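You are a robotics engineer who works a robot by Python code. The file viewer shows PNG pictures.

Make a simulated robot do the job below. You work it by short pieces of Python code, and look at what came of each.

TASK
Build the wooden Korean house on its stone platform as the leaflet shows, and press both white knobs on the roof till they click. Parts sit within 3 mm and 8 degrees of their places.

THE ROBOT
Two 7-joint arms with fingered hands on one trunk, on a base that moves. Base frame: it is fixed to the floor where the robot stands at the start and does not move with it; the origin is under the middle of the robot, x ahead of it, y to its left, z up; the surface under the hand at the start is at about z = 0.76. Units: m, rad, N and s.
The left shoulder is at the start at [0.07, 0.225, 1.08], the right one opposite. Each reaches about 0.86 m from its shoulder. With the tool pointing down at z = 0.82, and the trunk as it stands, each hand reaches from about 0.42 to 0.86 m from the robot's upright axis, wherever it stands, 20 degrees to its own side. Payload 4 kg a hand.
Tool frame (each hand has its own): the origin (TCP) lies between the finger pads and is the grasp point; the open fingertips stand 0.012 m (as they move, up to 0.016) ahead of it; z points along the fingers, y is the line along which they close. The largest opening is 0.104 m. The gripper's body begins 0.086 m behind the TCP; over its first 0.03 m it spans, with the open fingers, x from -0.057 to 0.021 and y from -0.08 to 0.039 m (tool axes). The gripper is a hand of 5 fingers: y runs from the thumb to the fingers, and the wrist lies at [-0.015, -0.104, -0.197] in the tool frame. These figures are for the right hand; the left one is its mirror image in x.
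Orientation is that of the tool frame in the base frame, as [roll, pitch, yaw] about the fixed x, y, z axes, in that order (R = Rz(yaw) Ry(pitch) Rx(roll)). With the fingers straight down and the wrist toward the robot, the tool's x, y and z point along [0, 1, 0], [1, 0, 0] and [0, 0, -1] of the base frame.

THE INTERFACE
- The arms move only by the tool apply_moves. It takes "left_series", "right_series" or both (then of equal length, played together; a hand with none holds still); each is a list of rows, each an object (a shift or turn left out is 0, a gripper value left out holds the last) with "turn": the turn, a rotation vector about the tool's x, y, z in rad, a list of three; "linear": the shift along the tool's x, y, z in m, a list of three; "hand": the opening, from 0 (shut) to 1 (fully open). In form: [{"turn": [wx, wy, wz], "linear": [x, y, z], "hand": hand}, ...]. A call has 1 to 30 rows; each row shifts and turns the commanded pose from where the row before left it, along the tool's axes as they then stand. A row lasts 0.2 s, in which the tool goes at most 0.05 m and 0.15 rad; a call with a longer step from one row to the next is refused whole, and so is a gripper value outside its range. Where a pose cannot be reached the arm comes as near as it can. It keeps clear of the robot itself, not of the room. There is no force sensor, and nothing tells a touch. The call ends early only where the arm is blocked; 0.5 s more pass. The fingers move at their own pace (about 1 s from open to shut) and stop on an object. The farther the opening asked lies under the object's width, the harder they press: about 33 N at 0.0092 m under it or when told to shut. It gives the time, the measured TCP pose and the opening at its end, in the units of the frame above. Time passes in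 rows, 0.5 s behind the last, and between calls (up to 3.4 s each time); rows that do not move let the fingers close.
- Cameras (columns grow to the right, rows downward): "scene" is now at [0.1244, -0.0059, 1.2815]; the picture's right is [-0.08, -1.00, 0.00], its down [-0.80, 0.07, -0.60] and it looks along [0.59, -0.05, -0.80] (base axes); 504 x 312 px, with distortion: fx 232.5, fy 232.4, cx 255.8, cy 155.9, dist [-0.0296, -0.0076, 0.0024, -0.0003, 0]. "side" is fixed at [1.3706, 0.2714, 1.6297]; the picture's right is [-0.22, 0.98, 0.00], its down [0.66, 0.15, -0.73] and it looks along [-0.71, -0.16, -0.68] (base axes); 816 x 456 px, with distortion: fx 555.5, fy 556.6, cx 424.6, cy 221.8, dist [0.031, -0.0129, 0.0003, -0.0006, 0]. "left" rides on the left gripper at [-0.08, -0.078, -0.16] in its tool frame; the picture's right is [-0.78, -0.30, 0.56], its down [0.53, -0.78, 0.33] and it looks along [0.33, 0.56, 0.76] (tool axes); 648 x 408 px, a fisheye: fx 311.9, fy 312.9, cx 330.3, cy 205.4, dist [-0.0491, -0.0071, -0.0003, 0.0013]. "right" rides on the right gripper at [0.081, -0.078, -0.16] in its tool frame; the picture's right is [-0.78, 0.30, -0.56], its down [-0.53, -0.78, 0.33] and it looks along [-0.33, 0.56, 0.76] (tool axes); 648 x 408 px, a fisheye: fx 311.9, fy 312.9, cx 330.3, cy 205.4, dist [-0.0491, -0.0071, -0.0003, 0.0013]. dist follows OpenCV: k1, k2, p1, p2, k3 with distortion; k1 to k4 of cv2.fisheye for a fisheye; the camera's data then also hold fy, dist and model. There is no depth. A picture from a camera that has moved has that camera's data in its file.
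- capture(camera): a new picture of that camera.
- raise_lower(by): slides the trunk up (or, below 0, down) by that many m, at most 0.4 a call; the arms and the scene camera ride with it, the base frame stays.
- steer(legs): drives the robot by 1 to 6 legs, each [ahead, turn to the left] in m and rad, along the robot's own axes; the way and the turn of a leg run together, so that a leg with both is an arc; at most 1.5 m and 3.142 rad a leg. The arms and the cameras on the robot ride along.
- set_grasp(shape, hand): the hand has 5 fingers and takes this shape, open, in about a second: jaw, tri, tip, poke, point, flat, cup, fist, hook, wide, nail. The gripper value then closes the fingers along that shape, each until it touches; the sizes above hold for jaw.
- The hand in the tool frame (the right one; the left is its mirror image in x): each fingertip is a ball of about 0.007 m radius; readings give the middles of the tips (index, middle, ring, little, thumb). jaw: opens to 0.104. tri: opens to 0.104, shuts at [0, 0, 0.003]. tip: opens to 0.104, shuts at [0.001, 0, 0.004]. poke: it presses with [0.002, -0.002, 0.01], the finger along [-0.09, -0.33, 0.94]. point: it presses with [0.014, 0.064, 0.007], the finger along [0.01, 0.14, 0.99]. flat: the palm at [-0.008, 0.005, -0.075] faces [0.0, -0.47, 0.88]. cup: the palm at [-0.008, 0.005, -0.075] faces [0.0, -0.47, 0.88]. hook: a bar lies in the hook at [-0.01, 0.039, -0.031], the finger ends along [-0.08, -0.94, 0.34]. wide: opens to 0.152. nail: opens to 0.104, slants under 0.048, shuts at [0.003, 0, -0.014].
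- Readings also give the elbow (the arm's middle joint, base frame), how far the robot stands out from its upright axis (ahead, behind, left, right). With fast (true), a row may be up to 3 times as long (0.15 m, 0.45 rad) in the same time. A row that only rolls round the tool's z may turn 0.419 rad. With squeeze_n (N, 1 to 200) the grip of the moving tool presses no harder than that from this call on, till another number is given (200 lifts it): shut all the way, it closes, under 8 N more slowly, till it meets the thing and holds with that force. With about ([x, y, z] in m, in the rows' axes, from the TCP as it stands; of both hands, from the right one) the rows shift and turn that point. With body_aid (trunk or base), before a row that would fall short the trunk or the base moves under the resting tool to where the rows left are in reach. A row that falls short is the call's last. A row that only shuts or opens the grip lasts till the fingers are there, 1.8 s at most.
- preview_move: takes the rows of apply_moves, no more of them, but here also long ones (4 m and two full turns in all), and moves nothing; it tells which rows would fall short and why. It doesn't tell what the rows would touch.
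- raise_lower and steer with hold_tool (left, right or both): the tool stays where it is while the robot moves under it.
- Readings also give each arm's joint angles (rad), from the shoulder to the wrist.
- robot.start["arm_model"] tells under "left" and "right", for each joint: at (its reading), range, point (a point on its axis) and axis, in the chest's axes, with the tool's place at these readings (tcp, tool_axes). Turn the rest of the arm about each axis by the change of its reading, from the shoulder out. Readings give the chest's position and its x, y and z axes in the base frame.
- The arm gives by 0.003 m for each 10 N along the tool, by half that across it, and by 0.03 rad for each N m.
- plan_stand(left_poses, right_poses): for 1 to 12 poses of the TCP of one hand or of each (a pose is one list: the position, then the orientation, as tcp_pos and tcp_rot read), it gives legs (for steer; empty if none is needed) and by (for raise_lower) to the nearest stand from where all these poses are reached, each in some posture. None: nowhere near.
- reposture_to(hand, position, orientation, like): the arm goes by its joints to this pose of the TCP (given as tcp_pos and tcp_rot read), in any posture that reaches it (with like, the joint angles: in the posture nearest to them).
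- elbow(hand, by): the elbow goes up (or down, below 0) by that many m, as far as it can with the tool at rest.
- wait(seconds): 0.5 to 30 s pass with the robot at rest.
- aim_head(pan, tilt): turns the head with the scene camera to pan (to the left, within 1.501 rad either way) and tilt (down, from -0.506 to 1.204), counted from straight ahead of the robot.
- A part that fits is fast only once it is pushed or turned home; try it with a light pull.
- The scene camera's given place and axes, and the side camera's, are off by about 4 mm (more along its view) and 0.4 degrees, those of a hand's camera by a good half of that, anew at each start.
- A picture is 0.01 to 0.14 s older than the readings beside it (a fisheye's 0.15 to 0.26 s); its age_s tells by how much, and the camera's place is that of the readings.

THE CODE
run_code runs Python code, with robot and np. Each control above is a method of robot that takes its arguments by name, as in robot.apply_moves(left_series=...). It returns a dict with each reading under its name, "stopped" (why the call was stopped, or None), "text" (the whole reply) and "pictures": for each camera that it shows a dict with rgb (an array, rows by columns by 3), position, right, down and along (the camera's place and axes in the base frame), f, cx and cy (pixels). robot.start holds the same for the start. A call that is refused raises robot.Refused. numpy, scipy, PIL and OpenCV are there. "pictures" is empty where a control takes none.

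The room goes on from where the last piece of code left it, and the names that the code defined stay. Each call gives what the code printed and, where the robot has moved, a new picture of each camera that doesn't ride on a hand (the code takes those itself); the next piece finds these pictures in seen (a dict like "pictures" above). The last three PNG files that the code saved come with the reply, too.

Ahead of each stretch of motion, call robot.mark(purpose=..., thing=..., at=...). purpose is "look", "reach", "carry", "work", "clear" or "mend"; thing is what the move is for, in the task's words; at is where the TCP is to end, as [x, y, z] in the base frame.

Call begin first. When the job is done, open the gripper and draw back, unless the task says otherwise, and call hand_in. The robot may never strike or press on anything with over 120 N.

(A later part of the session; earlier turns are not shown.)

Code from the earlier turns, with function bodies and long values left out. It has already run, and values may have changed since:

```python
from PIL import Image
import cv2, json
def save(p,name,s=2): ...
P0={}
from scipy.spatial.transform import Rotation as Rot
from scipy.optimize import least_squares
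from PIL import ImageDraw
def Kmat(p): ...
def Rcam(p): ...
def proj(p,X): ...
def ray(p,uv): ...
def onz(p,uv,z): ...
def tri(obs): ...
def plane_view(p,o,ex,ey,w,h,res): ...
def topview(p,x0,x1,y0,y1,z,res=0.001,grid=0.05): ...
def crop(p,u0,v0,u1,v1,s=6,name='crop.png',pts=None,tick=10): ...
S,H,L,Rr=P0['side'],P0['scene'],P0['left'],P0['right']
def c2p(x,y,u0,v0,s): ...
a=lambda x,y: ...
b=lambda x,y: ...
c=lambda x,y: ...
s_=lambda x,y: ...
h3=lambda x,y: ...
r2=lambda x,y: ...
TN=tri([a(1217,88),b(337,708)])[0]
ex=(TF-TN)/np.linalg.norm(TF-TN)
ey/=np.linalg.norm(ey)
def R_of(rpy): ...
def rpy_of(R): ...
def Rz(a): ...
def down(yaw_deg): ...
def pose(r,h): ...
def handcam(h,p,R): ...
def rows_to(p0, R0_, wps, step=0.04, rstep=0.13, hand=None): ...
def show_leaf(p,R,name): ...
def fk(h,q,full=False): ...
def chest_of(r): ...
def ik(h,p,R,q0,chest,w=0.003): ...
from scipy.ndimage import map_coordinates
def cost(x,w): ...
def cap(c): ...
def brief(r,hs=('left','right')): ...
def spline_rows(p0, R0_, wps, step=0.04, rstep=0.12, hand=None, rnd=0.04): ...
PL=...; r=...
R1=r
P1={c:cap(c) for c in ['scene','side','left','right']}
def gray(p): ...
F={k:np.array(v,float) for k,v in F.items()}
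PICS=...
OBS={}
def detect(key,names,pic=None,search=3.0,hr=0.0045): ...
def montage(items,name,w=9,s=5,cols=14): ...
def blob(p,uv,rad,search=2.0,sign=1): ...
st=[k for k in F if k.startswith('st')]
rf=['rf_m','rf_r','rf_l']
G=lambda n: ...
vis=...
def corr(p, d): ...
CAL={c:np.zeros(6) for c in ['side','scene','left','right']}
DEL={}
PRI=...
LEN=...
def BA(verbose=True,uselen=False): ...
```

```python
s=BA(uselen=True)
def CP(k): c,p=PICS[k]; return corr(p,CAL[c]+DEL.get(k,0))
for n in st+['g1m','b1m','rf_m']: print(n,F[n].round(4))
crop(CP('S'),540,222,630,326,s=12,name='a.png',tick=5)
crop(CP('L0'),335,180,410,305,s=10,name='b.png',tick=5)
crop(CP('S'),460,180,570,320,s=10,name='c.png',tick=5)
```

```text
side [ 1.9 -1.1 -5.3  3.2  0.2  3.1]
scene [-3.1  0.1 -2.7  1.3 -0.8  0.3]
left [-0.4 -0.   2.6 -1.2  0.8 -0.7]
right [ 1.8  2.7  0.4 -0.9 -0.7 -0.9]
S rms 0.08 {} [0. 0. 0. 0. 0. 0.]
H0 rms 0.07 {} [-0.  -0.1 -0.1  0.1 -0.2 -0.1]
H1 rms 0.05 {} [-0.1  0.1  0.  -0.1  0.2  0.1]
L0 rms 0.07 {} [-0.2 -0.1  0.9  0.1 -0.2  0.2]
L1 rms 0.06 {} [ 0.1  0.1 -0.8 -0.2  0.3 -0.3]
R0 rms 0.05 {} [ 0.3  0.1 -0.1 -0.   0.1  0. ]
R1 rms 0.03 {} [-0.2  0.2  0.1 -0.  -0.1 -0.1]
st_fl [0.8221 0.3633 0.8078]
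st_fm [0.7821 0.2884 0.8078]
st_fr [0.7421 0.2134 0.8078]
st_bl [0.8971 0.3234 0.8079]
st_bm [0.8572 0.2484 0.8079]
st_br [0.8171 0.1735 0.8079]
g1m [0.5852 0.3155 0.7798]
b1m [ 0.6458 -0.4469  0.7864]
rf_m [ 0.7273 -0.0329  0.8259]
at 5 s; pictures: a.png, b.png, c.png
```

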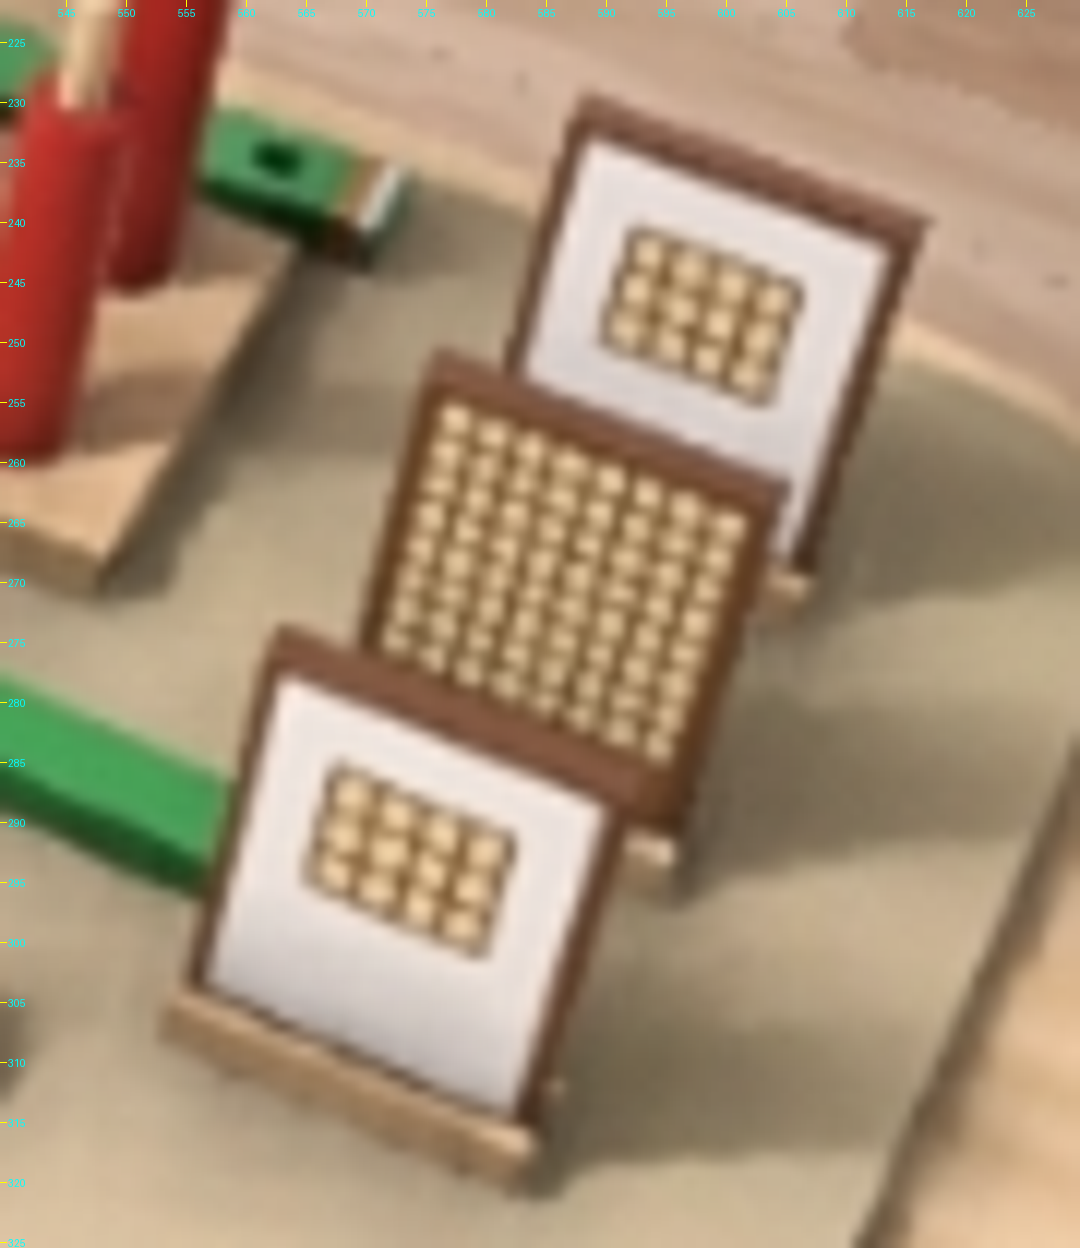

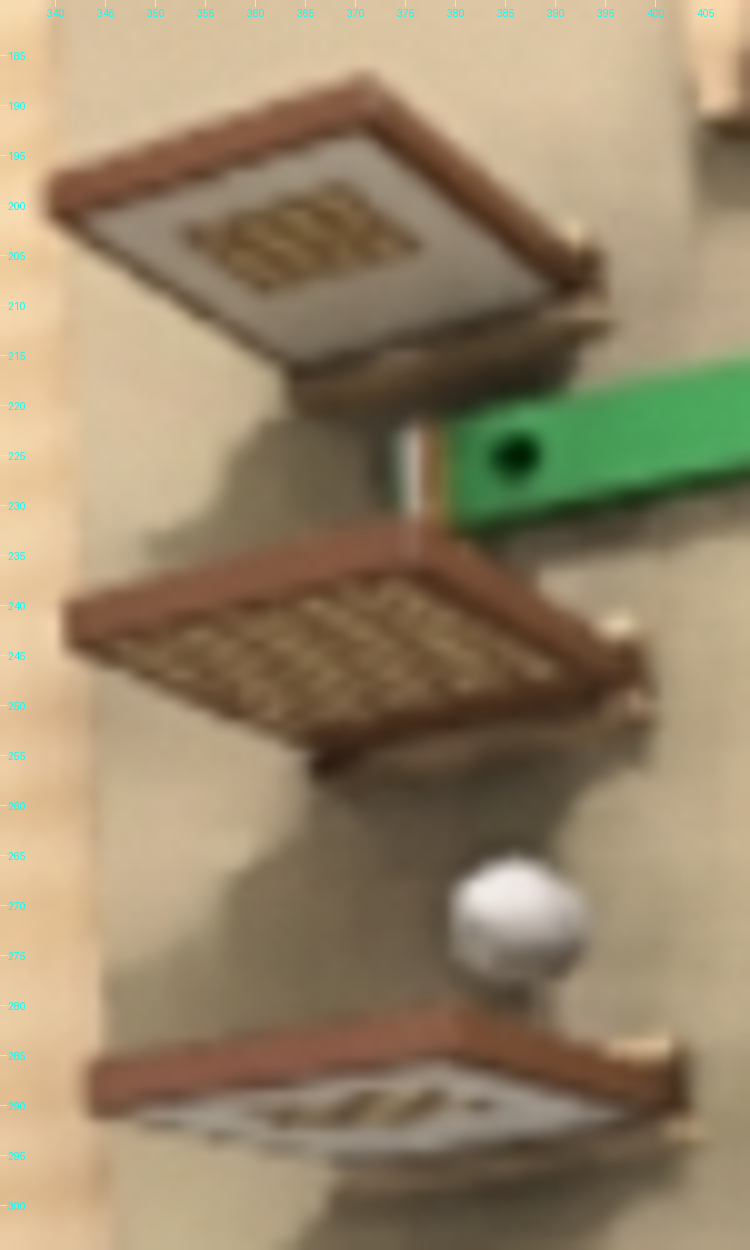

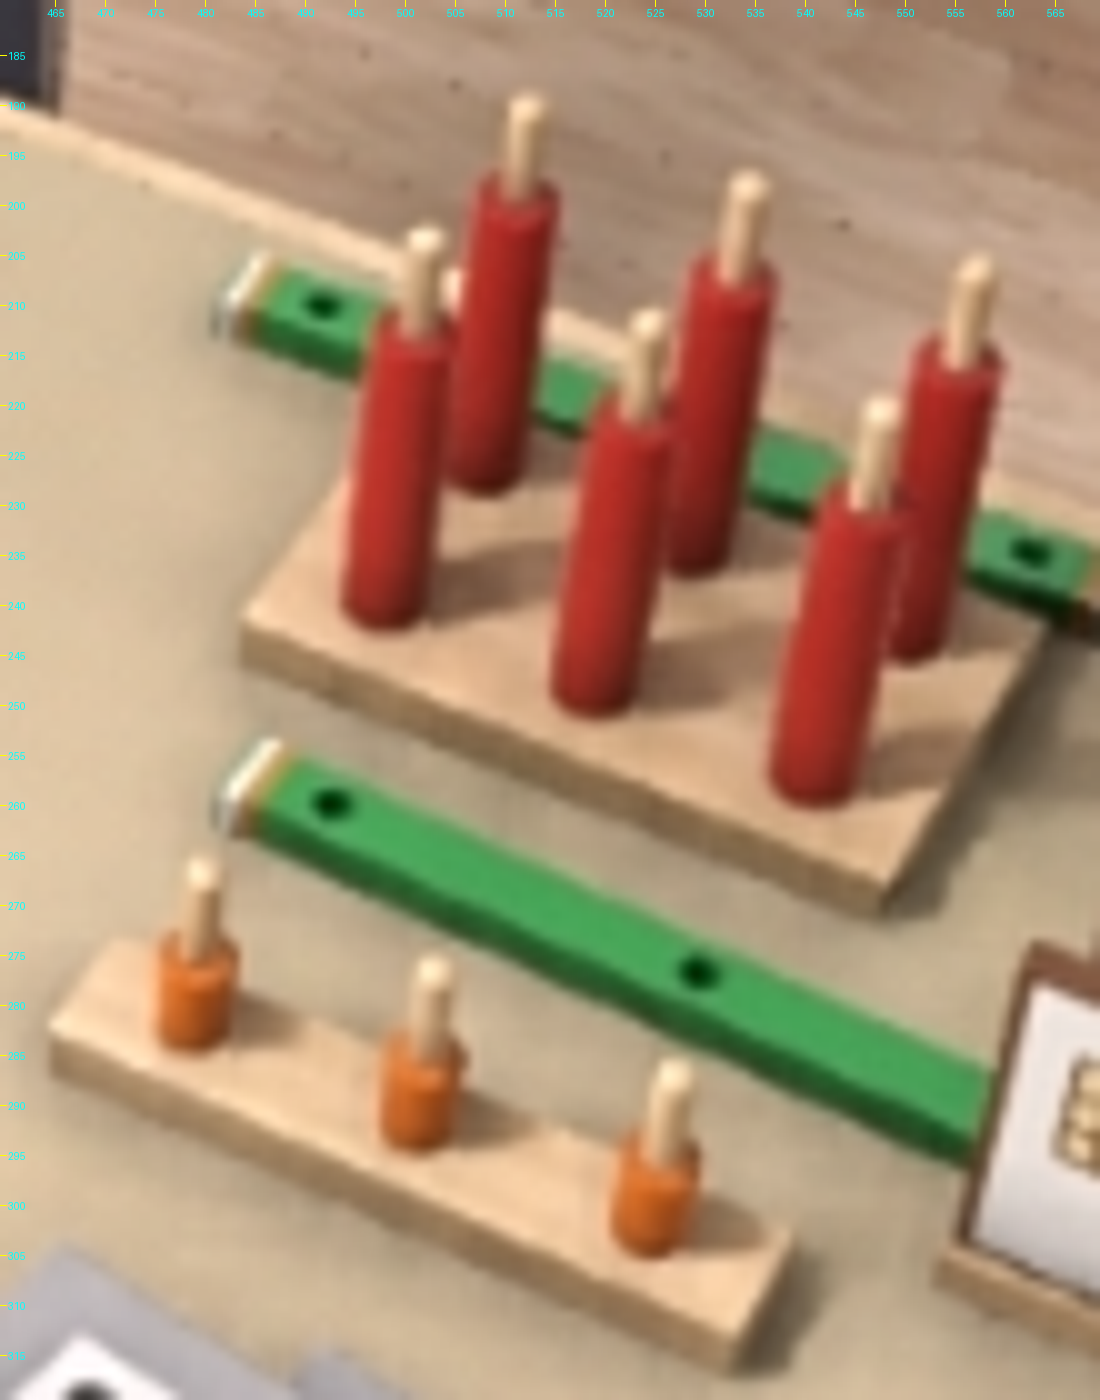

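```python
Sc,L0c,L1c,H0c,R0c,R1c=[CP(k) for k in ['S','L0','L1','H0','R0','R1']]
sa=lambda x,y:(Sc,c2p(x,y,540,222,12)); lb=lambda x,y:(L0c,c2p(x,y,335,180,10)); sc=lambda x,y:(Sc,c2p(x,y,460,180,10))
l0=lambda x,y:(L0c,c2p(x,y,325,20,4)); l1=lambda x,y:(L1c,c2p(x,y,325,20,4)); ss=lambda x,y:(Sc,c2p(x,y,400,170,5)); rr0=lambda x,y:(R0c,c2p(x,y,0,0,2))
T={}
for n,o in dict(
 wA_near_r=[sa(282,622),lb(365,108)],wA_near_l=[sa(640,765),lb(45,213)],
 d_near_r=[sa(440,348),lb(413,560)],d_near_l=[sa(792,484),lb(65,645)],
 wB_near_r=[sa(585,90),lb(450,1057)],wB_near_l=[sa(932,219),lb(87,1113)],
 c_far_r=[sc(426,240),l0(693,776),l1(713,879)],c_far_m=[sc(649,323),l0(535,817),l1(592,908)],c_far_l=[sc(882,410),l0(382,858),l1(474,938)],
 c_near_r=[sc(527,106),l0(727,941),l1(735,1003)],c_near_m=[sc(749,185),l0(563,981),l1(610,1034)],c_near_l=[sc(975,269),l0(401,1020),l1(488,1060)],
 o_r=[sc(204,872),l0(568,517),l1(616,649)],o_m=[sc(435,971),l0(448,556),l1(517,677)],o_l=[sc(675,1075),l0(334,593),l1(419,703)],
 tray_far_r=[sc(240,620),l0(761,798),l1(763,877)],otray_far_r=[sc(48,1024),l0(635,527),l1(668,646)],otray_near_r=[sc(115,938),l0(654,592)],
 plat_br=[ss(57,946),l0(487,178),rr0(357,196)],plat_fr=[ss(332,673),l0(530,428),rr0(190,262)],plat_fl=[ss(882,1032),l0(60,524)],
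 roof_fr=[l0(1125,304),rr0(421,624),(Sc,c2p(1161,913,110,60,5))],roof_br=[l0(1000,29),rr0(624,500),(Sc,c2p(772,1157,110,60,5))],
 pin_r=[l0(1017,78),rr0(539,516),(Sc,c2p(996,977,110,60,5))],knob1=[(Sc,c2p(642,1165,110,60,5)),l1(1020,135),rr0(674,511)],knob2=[l0(247,1008),l1(343,1045),(H0c,c2p(263,459,0,0,3))],
 ).items():
    X,e=tri(o);T[n]=X; print(n,X.round(4),e)
PC=np.mean([F[n] for n in st],0);U=(F['st_fl']+F['st_bl']-F['st_fr']-F['st_br']);U[2]=0;U/=np.linalg.norm(U);V=np.array([U[1],-U[0],0]);Z=np.array([0,0,1.])
PYAW=np.degrees(np.arctan2(V[1],V[0]));print(PC,U,V,PYAW)
crop(Sc,465,330,580,455,s=10,name='a.png',tick=5)
crop(L0c,335,60,465,160,s=10,name='b.png',tick=5)
crop(R0c,60,5,190,145,s=9,name='c.png',tick=5)
```

```text
wA_near_r [0.6376 0.3718 0.8607] [ 0.1 -0.   0.1 -0. ]
wA_near_l [0.6551 0.4257 0.8606] [ 0.1 -0.   0.  -0. ]
d_near_r [0.5706 0.3943 0.8594] [-0.  0. -0.  0.]
d_near_l [0.5889 0.4492 0.8592] [-0.  0. -0.  0.]
wB_near_r [0.5036 0.417  0.8596] [ 0.2 -0.   0.1 -0.1]
wB_near_l [0.5222 0.4722 0.8586] [-0.3  0.1 -0.2  0.1]
c_far_r [0.4939 0.2387 0.8863] [-0.  -0.1 -0.   0.3 -0.  -0.4]
c_far_m [0.5106 0.286  0.887 ] [ 0.1 -0.   0.1  0.2 -0.  -0.3]
c_far_l [0.5262 0.3331 0.8865] [-0.1 -0.   0.2  0.2 -0.2 -0.2]
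c_near_r [0.4473 0.2545 0.887 ] [-0.   0.  -0.1 -0.1  0.1  0.1]
c_near_m [0.4634 0.302  0.8872] [-0.1 -0.  -0.3  0.1  0.3 -0.1]
c_near_l [0.479  0.3494 0.8863] [ 0.1  0.   0.1 -0.3 -0.   0.4]
o_r [0.6238 0.2159 0.8276] [-0.  -0.1  0.1  0.3 -0.2 -0.4]
o_m [0.6399 0.2634 0.8277] [ 0.  -0.   0.1  0.1 -0.1 -0.1]
o_l [0.6563 0.3101 0.8276] [-0.4  0.  -0.4 -0.   0.1  0.2]
tray_far_r [0.505  0.209  0.7808] [-0.2 -0.1 -0.2  0.1  0.1 -0.1]
otray_far_r [0.6292 0.1877 0.7816] [-0.1 -0.   0.1  0.1 -0.2 -0. ]
otray_near_r [0.6013 0.1976 0.7793] [ 0.1  0.   0.1 -0.1]
plat_br [0.8323 0.1267 0.7896] [ 0.3 -0.3 -0.1  0.9  0.9 -0.2]
plat_fr [0.6933 0.2001 0.7919] [-0.7 -0.1 -0.8  0.  -0.3  0.3]
plat_fl [0.8061 0.4108 0.7923] [ 0. -0.  0. -0.]
roof_fr [ 0.5738 -0.0909  0.7807] [-1.1 -0.4  0.1  0.8  0.4  0.2]
roof_br [ 0.7383 -0.1973  0.7811] [-0.8 -0.1  0.3  0.6  0.3  0.1]
pin_r [ 0.6699 -0.1222  0.8311] [-0.1 -0.3  0.   0.2  0.3  0.2]
knob1 [ 0.7542 -0.2441  0.7814] [ 0.8  0.6  0.3 -0.8  0.3  0.4]
knob2 [0.5408 0.4245 0.7897] [-0.3  0.1  0.2  0.3  0.5 -0.3]
[0.81959977 0.26841607 0.807849  ] [0.47099197 0.8821375  0.        ] [ 0.8821375  -0.47099197  0.        ] -28.098706561895515
at 5 s; pictures: a.png, b.png, c.png
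```

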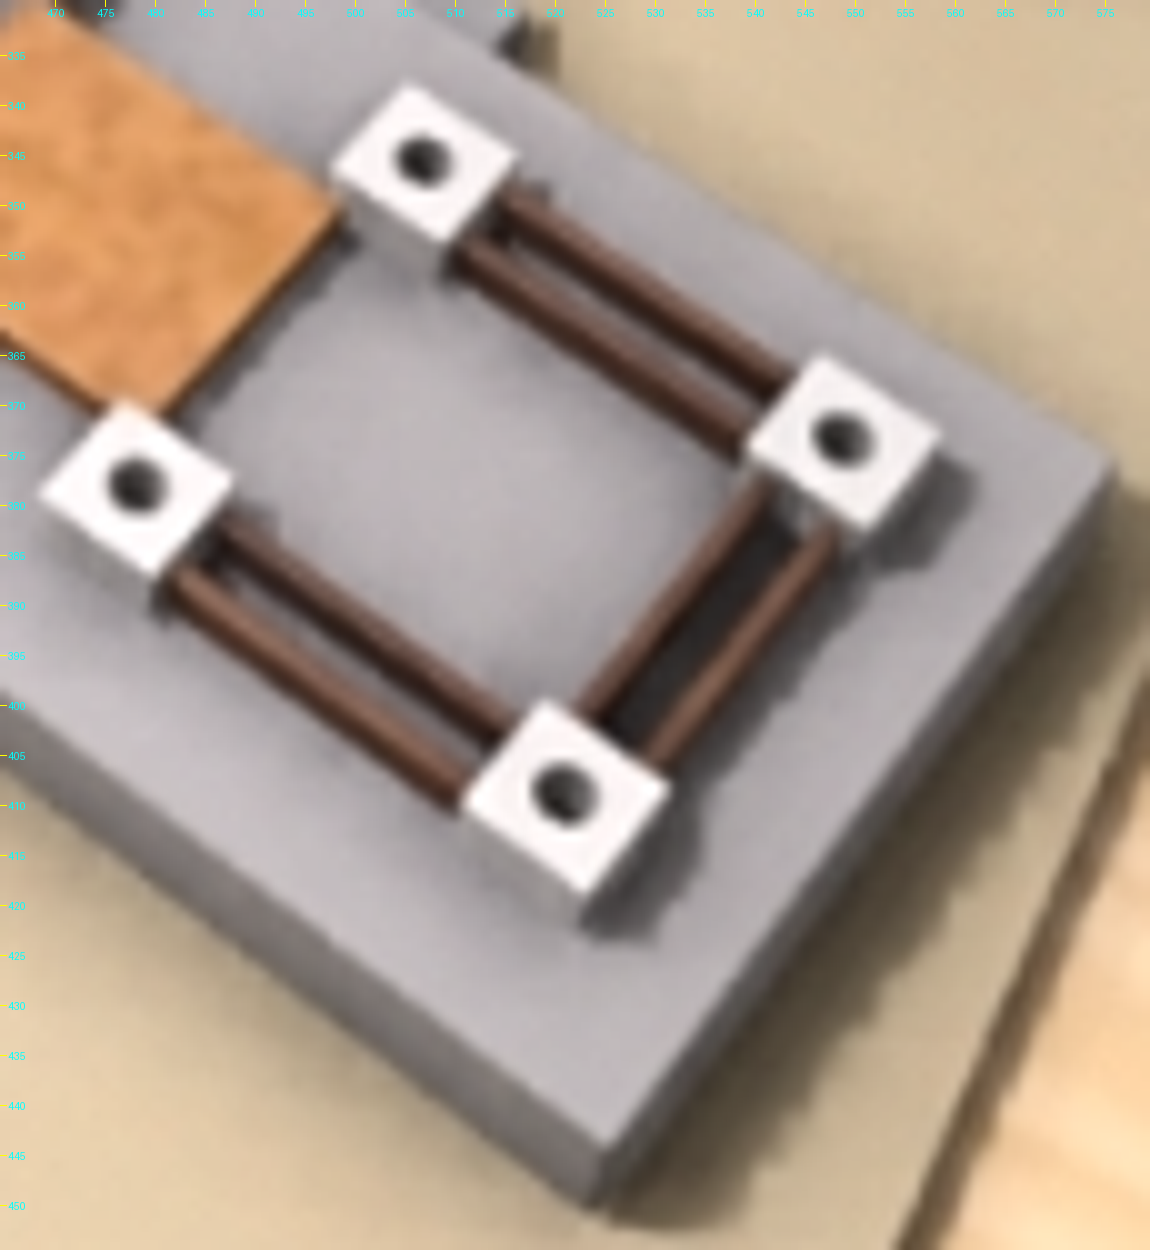

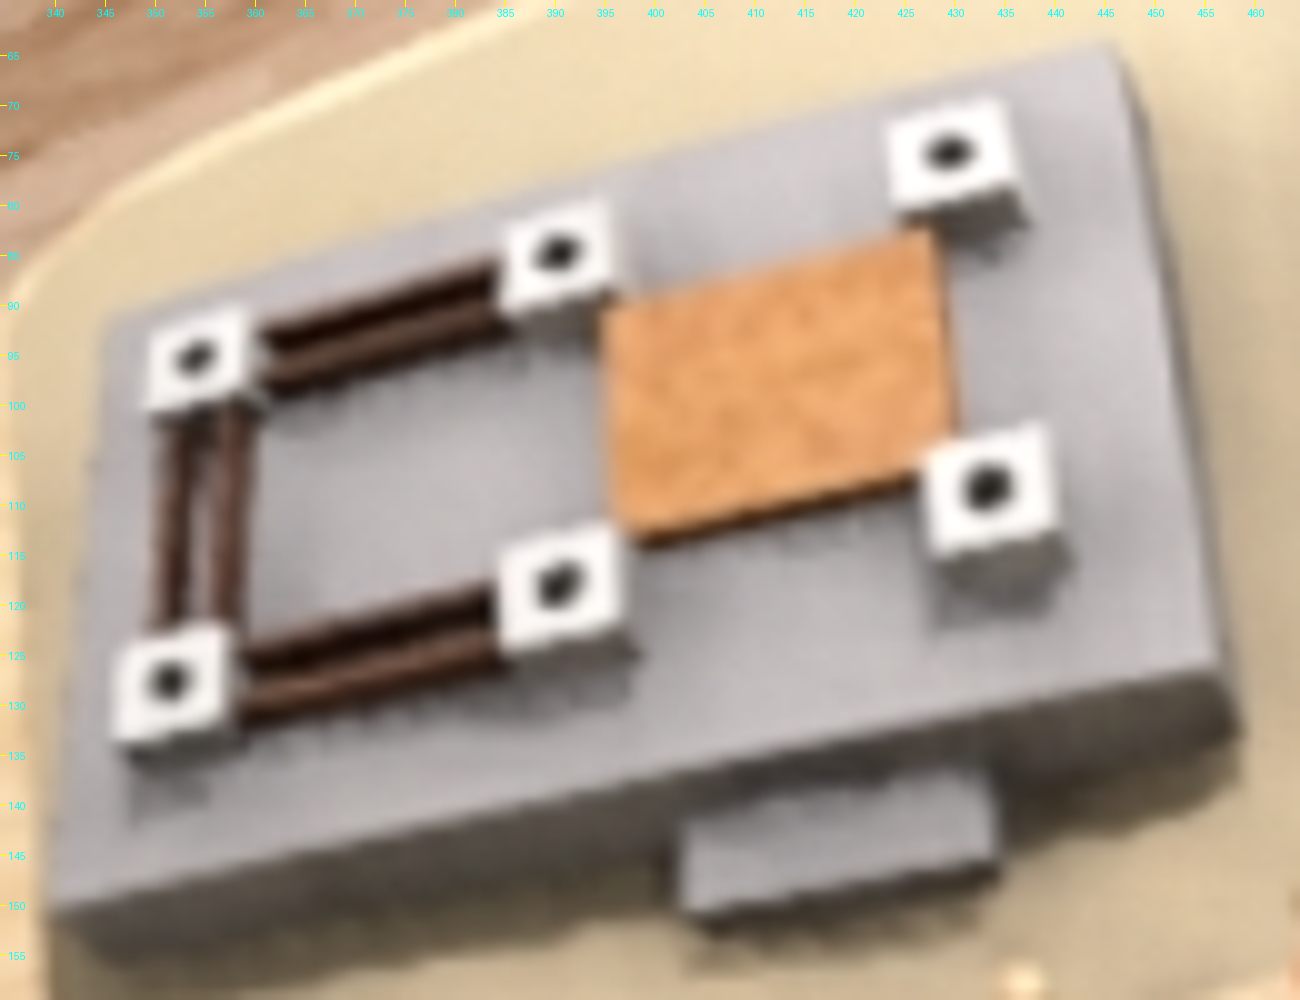

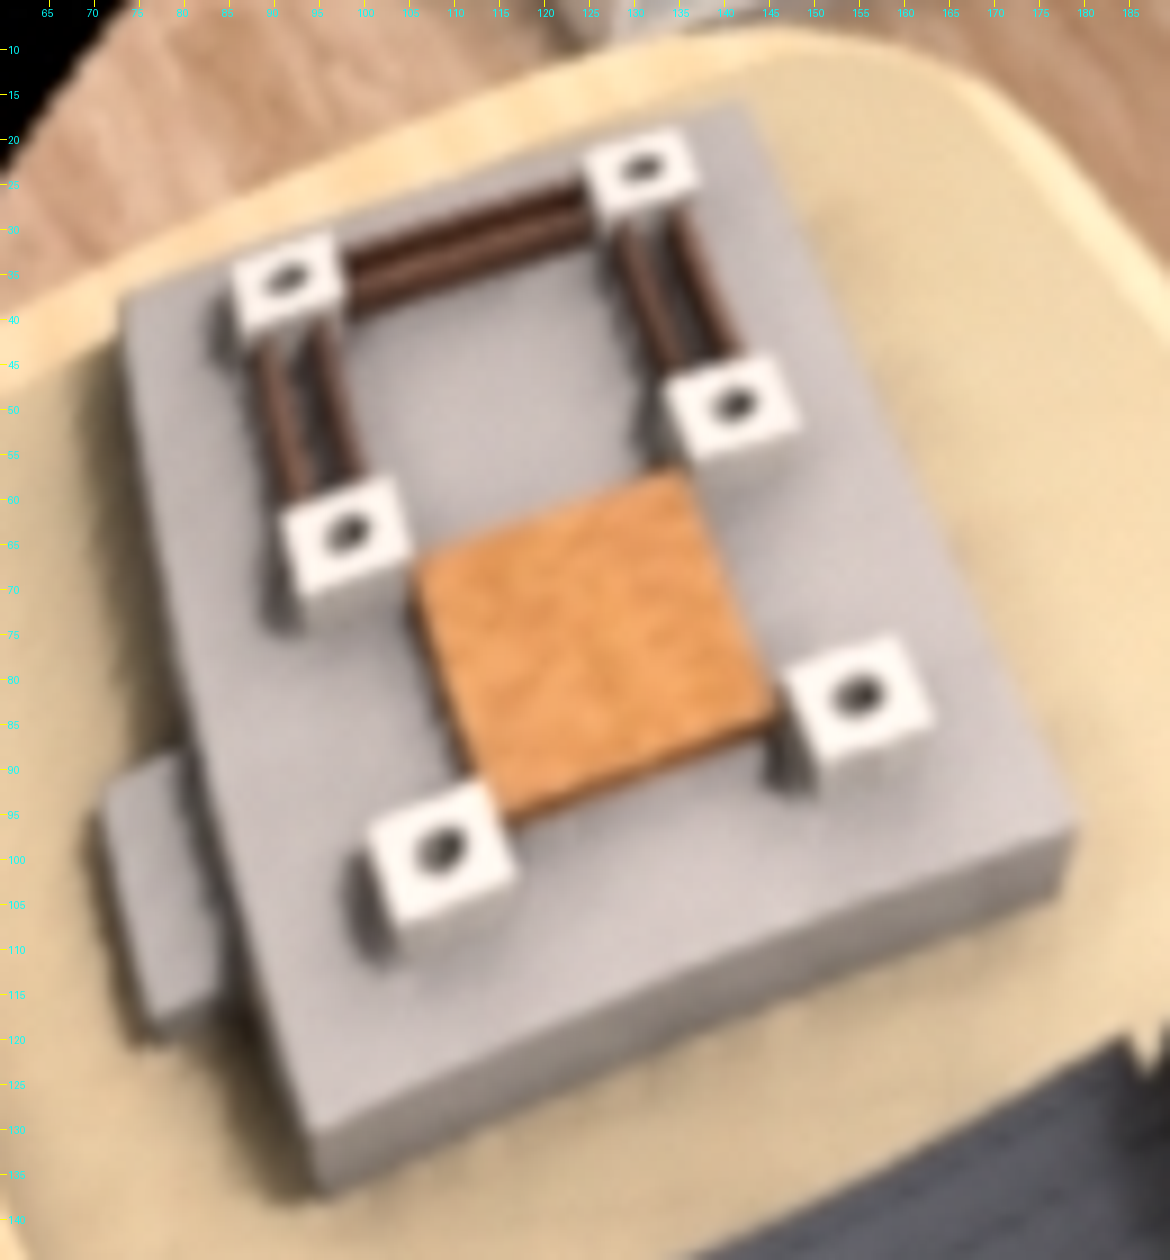

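```python
def lin(p):
    if 'lin' not in p: p['lin']=cv2.GaussianBlur(p['rgb'].astype(np.float32),(0,0),0.4)
    return p['lin']
def samp(p,uv):
    sh=uv.shape[:-1];m=uv.reshape(-1,1,2).astype(np.float32)
    from scipy.ndimage import map_coordinates as mc
    if 'spl' not in p:
        from scipy.ndimage import spline_filter
        p['spl']=[spline_filter(lin(p)[...,k],3) for k in range(3)]
    return np.stack([mc(p['spl'][k],[uv[...,1].ravel(),uv[...,0].ravel()],order=3,prefilter=False,mode='nearest') for k in range(3)],-1).reshape(sh+(3,))
def seg(A,B,n=8,a=0.1,b=0.9):
    A=np.array(A,float);B=np.array(B,float);t=np.linspace(a,b,n)[:,None];d=(B-A)/np.linalg.norm(B-A)
    return np.c_[A+(B-A)*t,np.tile(d,(n,1))]
def arc(C,ax,r,a0,a1,ref,n=8):
    ax=ax/np.linalg.norm(ax);e1=ref-ax*(ref@ax);e1/=np.linalg.norm(e1);e2=np.cross(ax,e1);t=np.radians(np.linspace(a0,a1,n))[:,None]
    return np.c_[C+r*(np.cos(t)*e1+np.sin(t)*e2),-np.sin(t)*e1+np.cos(t)*e2]
def sil(p,A,B,r,n=8,a=0.05,b=0.95,sides=(1,-1)):
    A=np.array(A,float);B=np.array(B,float);ax=(B-A)/np.linalg.norm(B-A);v=p['position']-A;v-=ax*(v@ax);dist=np.linalg.norm(v);v/=dist;w=np.cross(ax,v)
    c=r/dist;s=np.sqrt(1-c*c)
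    return np.concatenate([seg(A+r*(c*v+k*s*w),B+r*(c*v+k*s*w),n,a,b) for k in sides])
def efit(model,x0,pics,sig,ranges=(2.5,1.5,1.0,1.0),thr=5,verbose=False,xp=None):
    x=np.array(x0,float);xp=x.copy() if xp is None else np.array(xp,float);sig=np.array(sig,float)
    for rg in ranges:
        M=[]
        for i,p in enumerate(pics):
            E=model(x,p,i);uv=proj(p,E[:,:3]);t=proj(p,E[:,:3]+E[:,3:]*1e-4)-uv;t/=np.linalg.norm(t,axis=1)[:,None]+1e-12;n=np.c_[-t[:,1],t[:,0]]
            ds=np.arange(-rg-0.5,rg+0.51,0.1);I=0
            for o in(-0.6,0,0.6): I=I+samp(p,uv[:,None]+ds[None,:,None]*n[:,None]+o*t[:,None])/3
            g=np.linalg.norm(I[:,10:]-I[:,:-10],axis=2);dd=ds[5:-5]
            pk=np.zeros_like(g);pk[:,1:-1]=(g[:,1:-1]>=g[:,:-2])&(g[:,1:-1]>g[:,2:])
            sc_=g*pk*np.exp(-0.5*(dd/(rg*0.9))**2);j=sc_.argmax(1);gm=g[np.arange(len(g)),j]
            ok=(sc_.max(1)>0)&(gm>thr)&(uv[:,0]>2)&(uv[:,1]>2)&(uv[:,0]<p['rgb'].shape[1]-3)&(uv[:,1]<p['rgb'].shape[0]-3)
            M.append((uv+dd[j][:,None]*n,n,ok*np.minimum(1,gm/25)))
        def res(x,raw=False):
            o=[]
            for i,p in enumerate(pics):
                q,n,w=M[i];e=((proj(p,model(x,p,i)[:,:3])-q)*n).sum(1)
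                if raw: o.append(e[w>0]);continue
                e=e/0.3;o.append(w*e/np.sqrt(np.sqrt(1+e*e/1.5)))
            return o if raw else np.r_[np.concatenate(o),(x-xp)/sig]
        s=least_squares(res,x,x_scale=np.minimum(sig,0.01));x=s.x
    try: sd=np.sqrt(np.diag(np.linalg.inv(s.jac.T@s.jac)))
    except: sd=sig
    efit.M=M;efit.sd=sd;efit.rms=[(round(float(np.median(np.abs(e))),2) if len(e) else None,len(e),len(M[i][2])) for i,e in enumerate(res(x,True))]
    return x
def overlay(model,x,pics,name,size=640,pad=14,extra=None):
    ims=[]
    for i,p in enumerate(pics):
        uv=proj(p,model(x,p,i)[:,:3]);ue=proj(p,np.array(extra)) if extra is not None else np.zeros((0,2))
        al=np.r_[uv,ue];lo=al.min(0)-pad;hi=al.max(0)+pad;c=(lo+hi)/2;w=(hi-lo).max();s=size/w
        xs=(np.arange(size)+.5)/s-w/2;U_,V_=np.meshgrid(c[0]+xs,c[1]+xs)
        im=Image.fromarray(cv2.remap(p['rgb'],U_.astype(np.float32),V_.astype(np.float32),cv2.INTER_CUBIC));d=ImageDraw.Draw(im)
        for q in (uv-c+w/2)*s: d.ellipse([q[0]-1.5,q[1]-1.5,q[0]+1,q[1]+1],fill='cyan')
        for q in (ue-c+w/2)*s: d.ellipse([q[0]-1.5,q[1]-1.5,q[0]+1,q[1]+1],fill='magenta')
        ims.append(im)
    cols=min(len(ims),3 if size<=520 else 2);rws=(len(ims)+cols-1)//cols
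    M=Image.new('RGB',(cols*size,rws*size))
    for i,im in enumerate(ims): M.paste(im,((i%cols)*size,(i//cols)*size))
    if name: M.save(name)
    return M
def rect(C,a,b,ha,hb,n=6):
    P=[C+a*ha+b*hb,C-a*ha+b*hb,C-a*ha-b*hb,C+a*ha-b*hb];return np.concatenate([seg(P[i],P[(i+1)%4],n,.15,.85) for i in range(4)])
# stones and platform top
def m_st(x,p,i):
    o=[rect(F[n]+Z*x[1]+U*x[5]+V*x[6],U,V,x[0],x[0],5) for n in st]
    o.append(rect(PC*[1,1,0]+Z*x[2]+U*x[5]+V*x[6],U,V,x[3],x[4],14));return np.concatenate(o)
pics=[Sc,L0c,R0c,L1c]
x=efit(m_st,[.012,0,.791,.12,.0785,0,0],pics,[.003]*7);print('stones',x.round(4),efit.rms)
overlay(m_st,x,pics,'a.png')
# columns in tray
cn=['c_far_r','c_far_m','c_far_l','c_near_r','c_near_m','c_near_l']
def m_col(x,p,i):
    o=[]
    for k in range(6):
        B=np.r_[x[4+2*k:6+2*k],x[0]];Tp=np.r_[B[:2],x[1]];v=p['position']-B
        o+= [sil(p,B,Tp,x[2],8),arc(B,Z,x[2],-60,60,v,5),arc(Tp,Z,x[2],115,140,v,2),arc(Tp,Z,x[2],220,245,v,2),sil(p,Tp+Z*.003,Tp+Z*.018,x[3],3)]
    return np.concatenate(o)
pics=[Sc,L0c,L1c,H0c]
x=efit(m_col,np.r_[.781,.864,.008,.0035,np.concatenate([T[n][:2] for n in cn])],pics,[.004]*16);print('cols',x.round(4),efit.rms);XCOL=x
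overlay(m_col,x,pics,'b.png')
on=['o_r','o_m','o_l']
def m_or(x,p,i):
    o=[]
    for k in range(3):
        B=np.r_[x[4+2*k:6+2*k],x[0]];Tp=np.r_[B[:2],x[1]];v=p['position']-B
        o+= [sil(p,B,Tp,x[2],4),arc(B,Z,x[2],-60,60,v,5),arc(Tp,Z,x[2],115,140,v,2),arc(Tp,Z,x[2],220,245,v,2),sil(p,Tp+Z*.003,Tp+Z*.018,x[3],3)]
    return np.concatenate(o)
pics=[Sc,L0c,L1c,R0c]
x=efit(m_or,np.r_[.781,.804,.007,.0035,np.concatenate([T[n][:2] for n in on])],pics,[.004]*10);print('orange',x.round(4),efit.rms);XOR=x
overlay(m_or,x,pics,'c.png')
```

```text
stones [ 1.220e-02 -1.000e-04  7.931e-01  1.197e-01  7.960e-02  2.000e-04
 -3.000e-04] [(0.1, 176, 176), (0.11, 175, 176), (0.2, 172, 176), (0.2, 176, 176)]
cols [0.7818 0.8607 0.0093 0.0042 0.4942 0.2391 0.5104 0.2863 0.5269 0.3338
 0.4469 0.2552 0.4631 0.3023 0.4795 0.3499] [(0.2, 175, 186), (0.2, 175, 186), (0.2, 182, 186), (0.1, 175, 186)]
orange [0.7823 0.8042 0.0076 0.0039 0.6239 0.2165 0.6401 0.2639 0.6561 0.3111] [(0.1, 65, 69), (0.11, 66, 69), (0.2, 62, 69), (0.1, 63, 69)]
at 5 s; pictures: a.png, b.png, c.png
```

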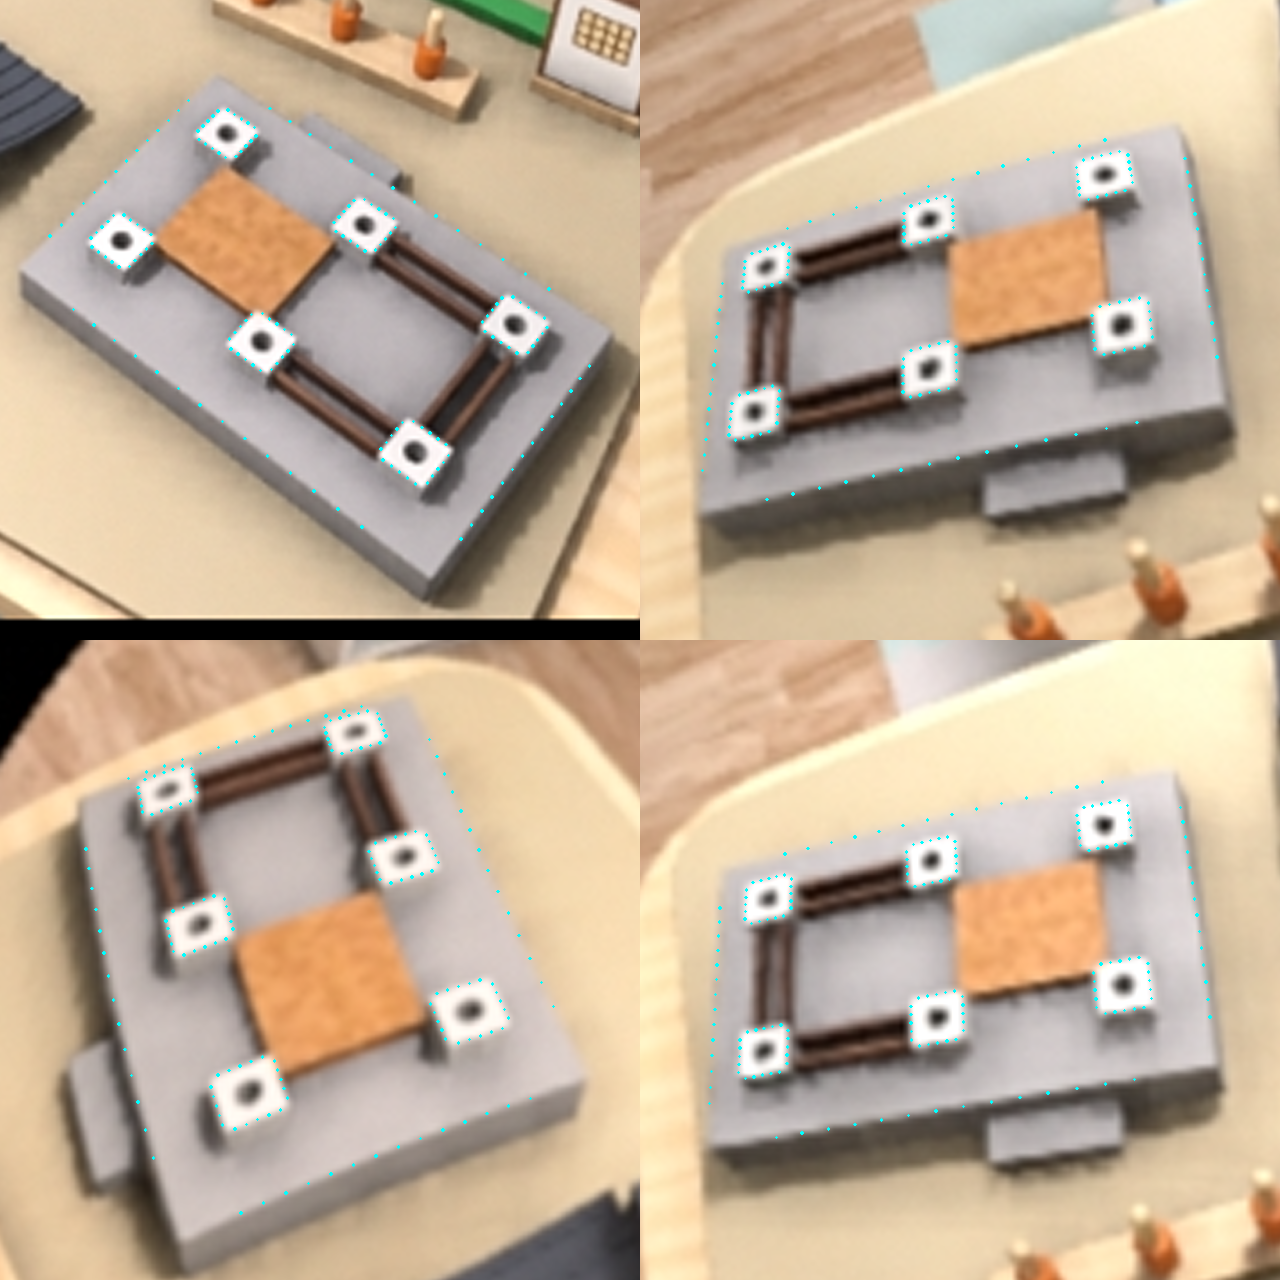

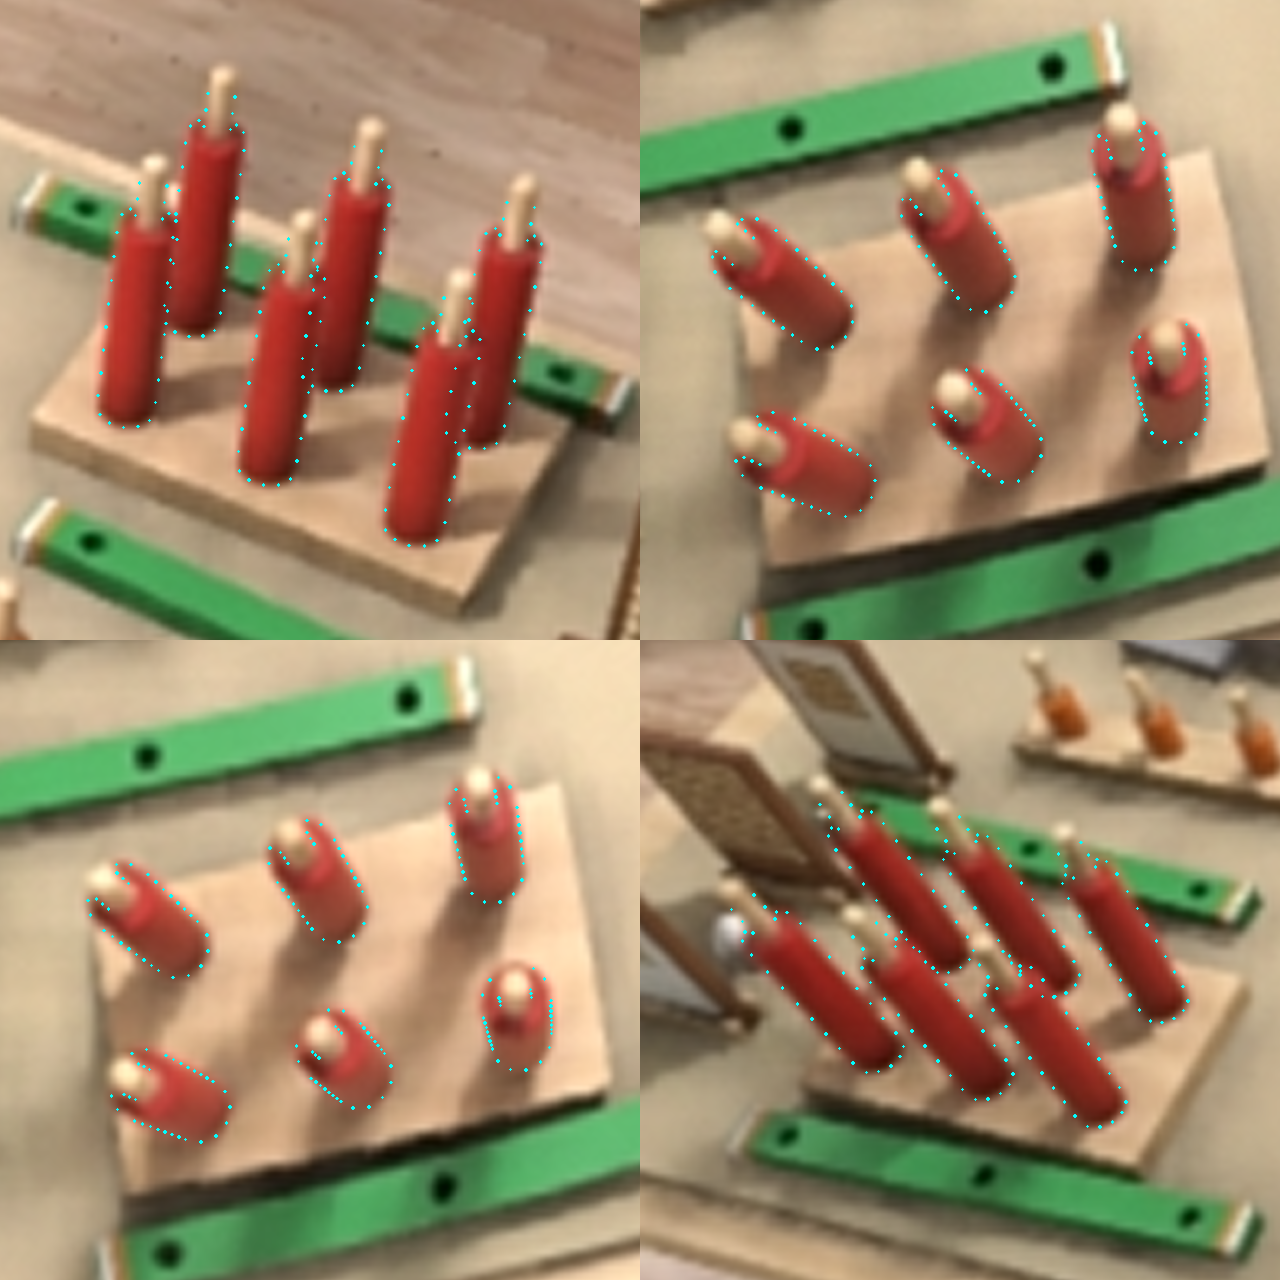

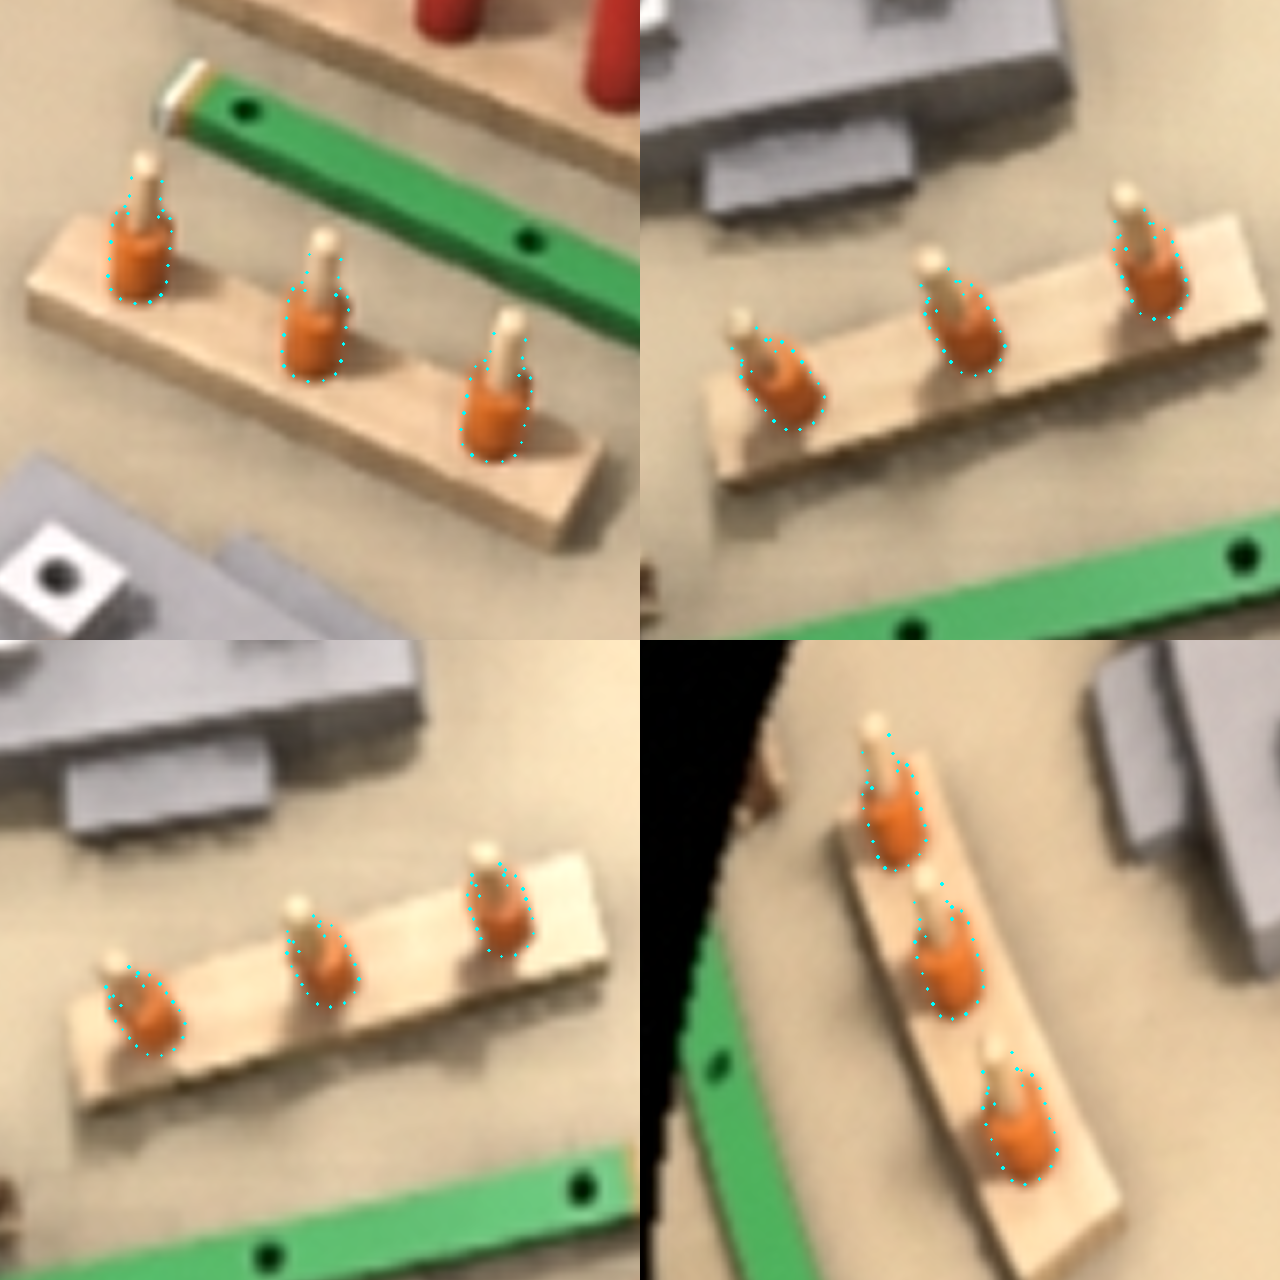

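```python
def box_edges(p,C,R,h,n=8,skip=(),a=.12,b=.88,sil_only=False):
    # visible edges of a box; R columns = axes; h half sizes. edge id = (axis, sign j, sign k)
    v=R.T@(p['position']-C);o=[]
    for ax in range(3):
        j,k=[(1,2),(0,2),(0,1)][ax]
        for sj in(1,-1):
            for sk in(1,-1):
                if (ax,sj,sk) in skip: continue
                vj=v[j]*sj>h[j];vk=v[k]*sk>h[k]
                if not(vj or vk) or (sil_only and vj and vk): continue
                m=C+R[:,j]*sj*h[j]+R[:,k]*sk*h[k];o.append((ax,sj,sk))
    return o
def box_samples(C,R,h,ids,n=8,a=.12,b=.88):
    o=[]
    for ax,sj,sk in ids:
        j,k=[(1,2),(0,2),(0,1)][ax];m=C+R[:,j]*sj*h[j]+R[:,k]*sk*h[k]
        o.append(seg(m-R[:,ax]*h[ax],m+R[:,ax]*h[ax],max(2,int(n*min(1,h[ax]/0.02))),a,b))
    return np.concatenate(o)
# panel axes: x normal (far), y width (left), z up
PAN={}
pics=[Sc,L0c,L1c,H0c];ims=[]
for n in ['wA','d','wB']:
    top=(T[n+'_near_r']+T[n+'_near_l'])/2;w=T[n+'_near_l']-T[n+'_near_r'];yaw=np.arctan2(w[1],w[0])-np.pi/2
    top=top+Rz(yaw)[:,0]*.003
    def geo(x):
        R=Rz(x[3])@Rot.from_euler('y',x[4]).as_matrix();h=np.array([x[5],x[6],.04]);return x[:3]-R[:,2]*.04,R,h
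    x0=np.r_[top,yaw,0,.003,.029]
    IDS=[[e for e in box_edges(p,*geo(x0),sil_only=True) if e[0]==2 or (e[0]==1 and e[2]==1)] for p in pics]
    def m_p(x,p,i): return box_samples(*geo(x),IDS[i])
    x=efit(m_p,x0,pics,[.003,.003,.003,.05,.05,.001,.002],ranges=(1.5,1,1));PAN[n]=x;print(n,x.round(4),np.degrees(x[3:5]).round(1),efit.rms)
    ims.append(overlay(m_p,x,pics[:3],None,size=420))
M=Image.new('RGB',(1260,1260))
for i,im in enumerate(ims): M.paste(im,(0,420*i))
M.save('a.png')
ims=[]
for n,a_,b_,pp,hl in [('g1','g1r','g1l',[Sc,L0c,H0c],.1),('b2','b2a','b2b',[Sc,H0c,CP('H1')],.057),('b1','b1a','b1b',[Sc,H0c,R1c],.057)]:
    d=F[b_]-F[a_];yaw=np.arctan2(d[1],d[0]);C=(F[a_]+F[b_])/2
    def geo(x): return C-Z*x[2],Rz(yaw),x
    x0=np.array([hl,.009,(C[2]-.768)/2]);IDS=[box_edges(p,*geo(x0)) for p in pp]
    def m_b(x,p,i): return box_samples(*geo(x),IDS[i],n=14)
    x=efit(m_b,x0,pp,[.004,.002,.002],ranges=(1.2,1,1));print(n,x.round(4),'table',C[2]-2*x[2],efit.rms)
    ims.append(overlay(m_b,x,pp,None,size=420,pad=5))
M=Image.new('RGB',(1260,1260))
for i,im in enumerate(ims): M.paste(im,(0,420*i))
M.save('b.png')
# rails seen from above
ims=[Image.fromarray(plane_view(p,PC*[1,1,0]+Z*z+U*.11+V*.065,-U,-V,600,650,0.0002)) for p in[Sc,L0c] for z in(.793,.801)]
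M=Image.new('RGB',(1200,1300))
for i,im in enumerate(ims):
    d=ImageDraw.Draw(im)
    for v in(.0425,-.0425): d.line([(0,(.065-v)/.0002),(600,(.065-v)/.0002)],fill='cyan')
    d.line([((.11-.085)/.0002,0),((.11-.085)/.0002,650)],fill='cyan');M.paste(im,((i%2)*600,(i//2)*650))
M.save('c.png')
```

```text
wA [ 0.648   0.3981  0.8615 -0.3231 -0.0039  0.0035  0.0291] [-18.5  -0.2] [(0.14, 24, 24), (0.1, 24, 24), (0.1, 24, 24), (0.15, 24, 24)]
d [ 0.5824  0.4206  0.8586 -0.3399  0.0034  0.004   0.029 ] [-19.5   0.2] [(0.08, 23, 24), (0.17, 24, 24), (0.1, 24, 24), (0.14, 24, 24)]
wB [ 0.5161  0.443   0.8583 -0.3362  0.011   0.0043  0.0292] [-19.3   0.6] [(0.09, 24, 24), (0.2, 23, 24), (0.15, 24, 24), (0.1, 24, 24)]
g1 [0.0983 0.009  0.006 ] table 0.7679253545568284 [(0.13, 59, 72), (0.17, 70, 72), (0.38, 63, 72)]
b2 [0.0574 0.0092 0.0086] table 0.7691344638165041 [(0.19, 72, 78), (0.31, 70, 78), (0.2, 65, 78)]
Traceback (most recent call last):
  File "code14", line 42, in <module>
    x=efit(m_b,x0,pp,[.004,.002,.002],ranges=(1.2,1,1));print(n,x.round(4),'table',C[2]-2*x[2],efit.rms)
  File "code13", line 42, in efit
    s=least_squares(res,x,x_scale=np.minimum(sig,0.01));x=s.x
  File "code13", line 38, in res
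    q,n,w=M[i];e=((proj(p,model(x,p,i)[:,:3])-q)*n).sum(1)
                   ~~~~~~~~~~~~~~~~~~~~~~~~~~^~
ValueError: operands could not be broadcast together with shapes (75,2) (78,2)
at 5 s; pictures: a.png
```

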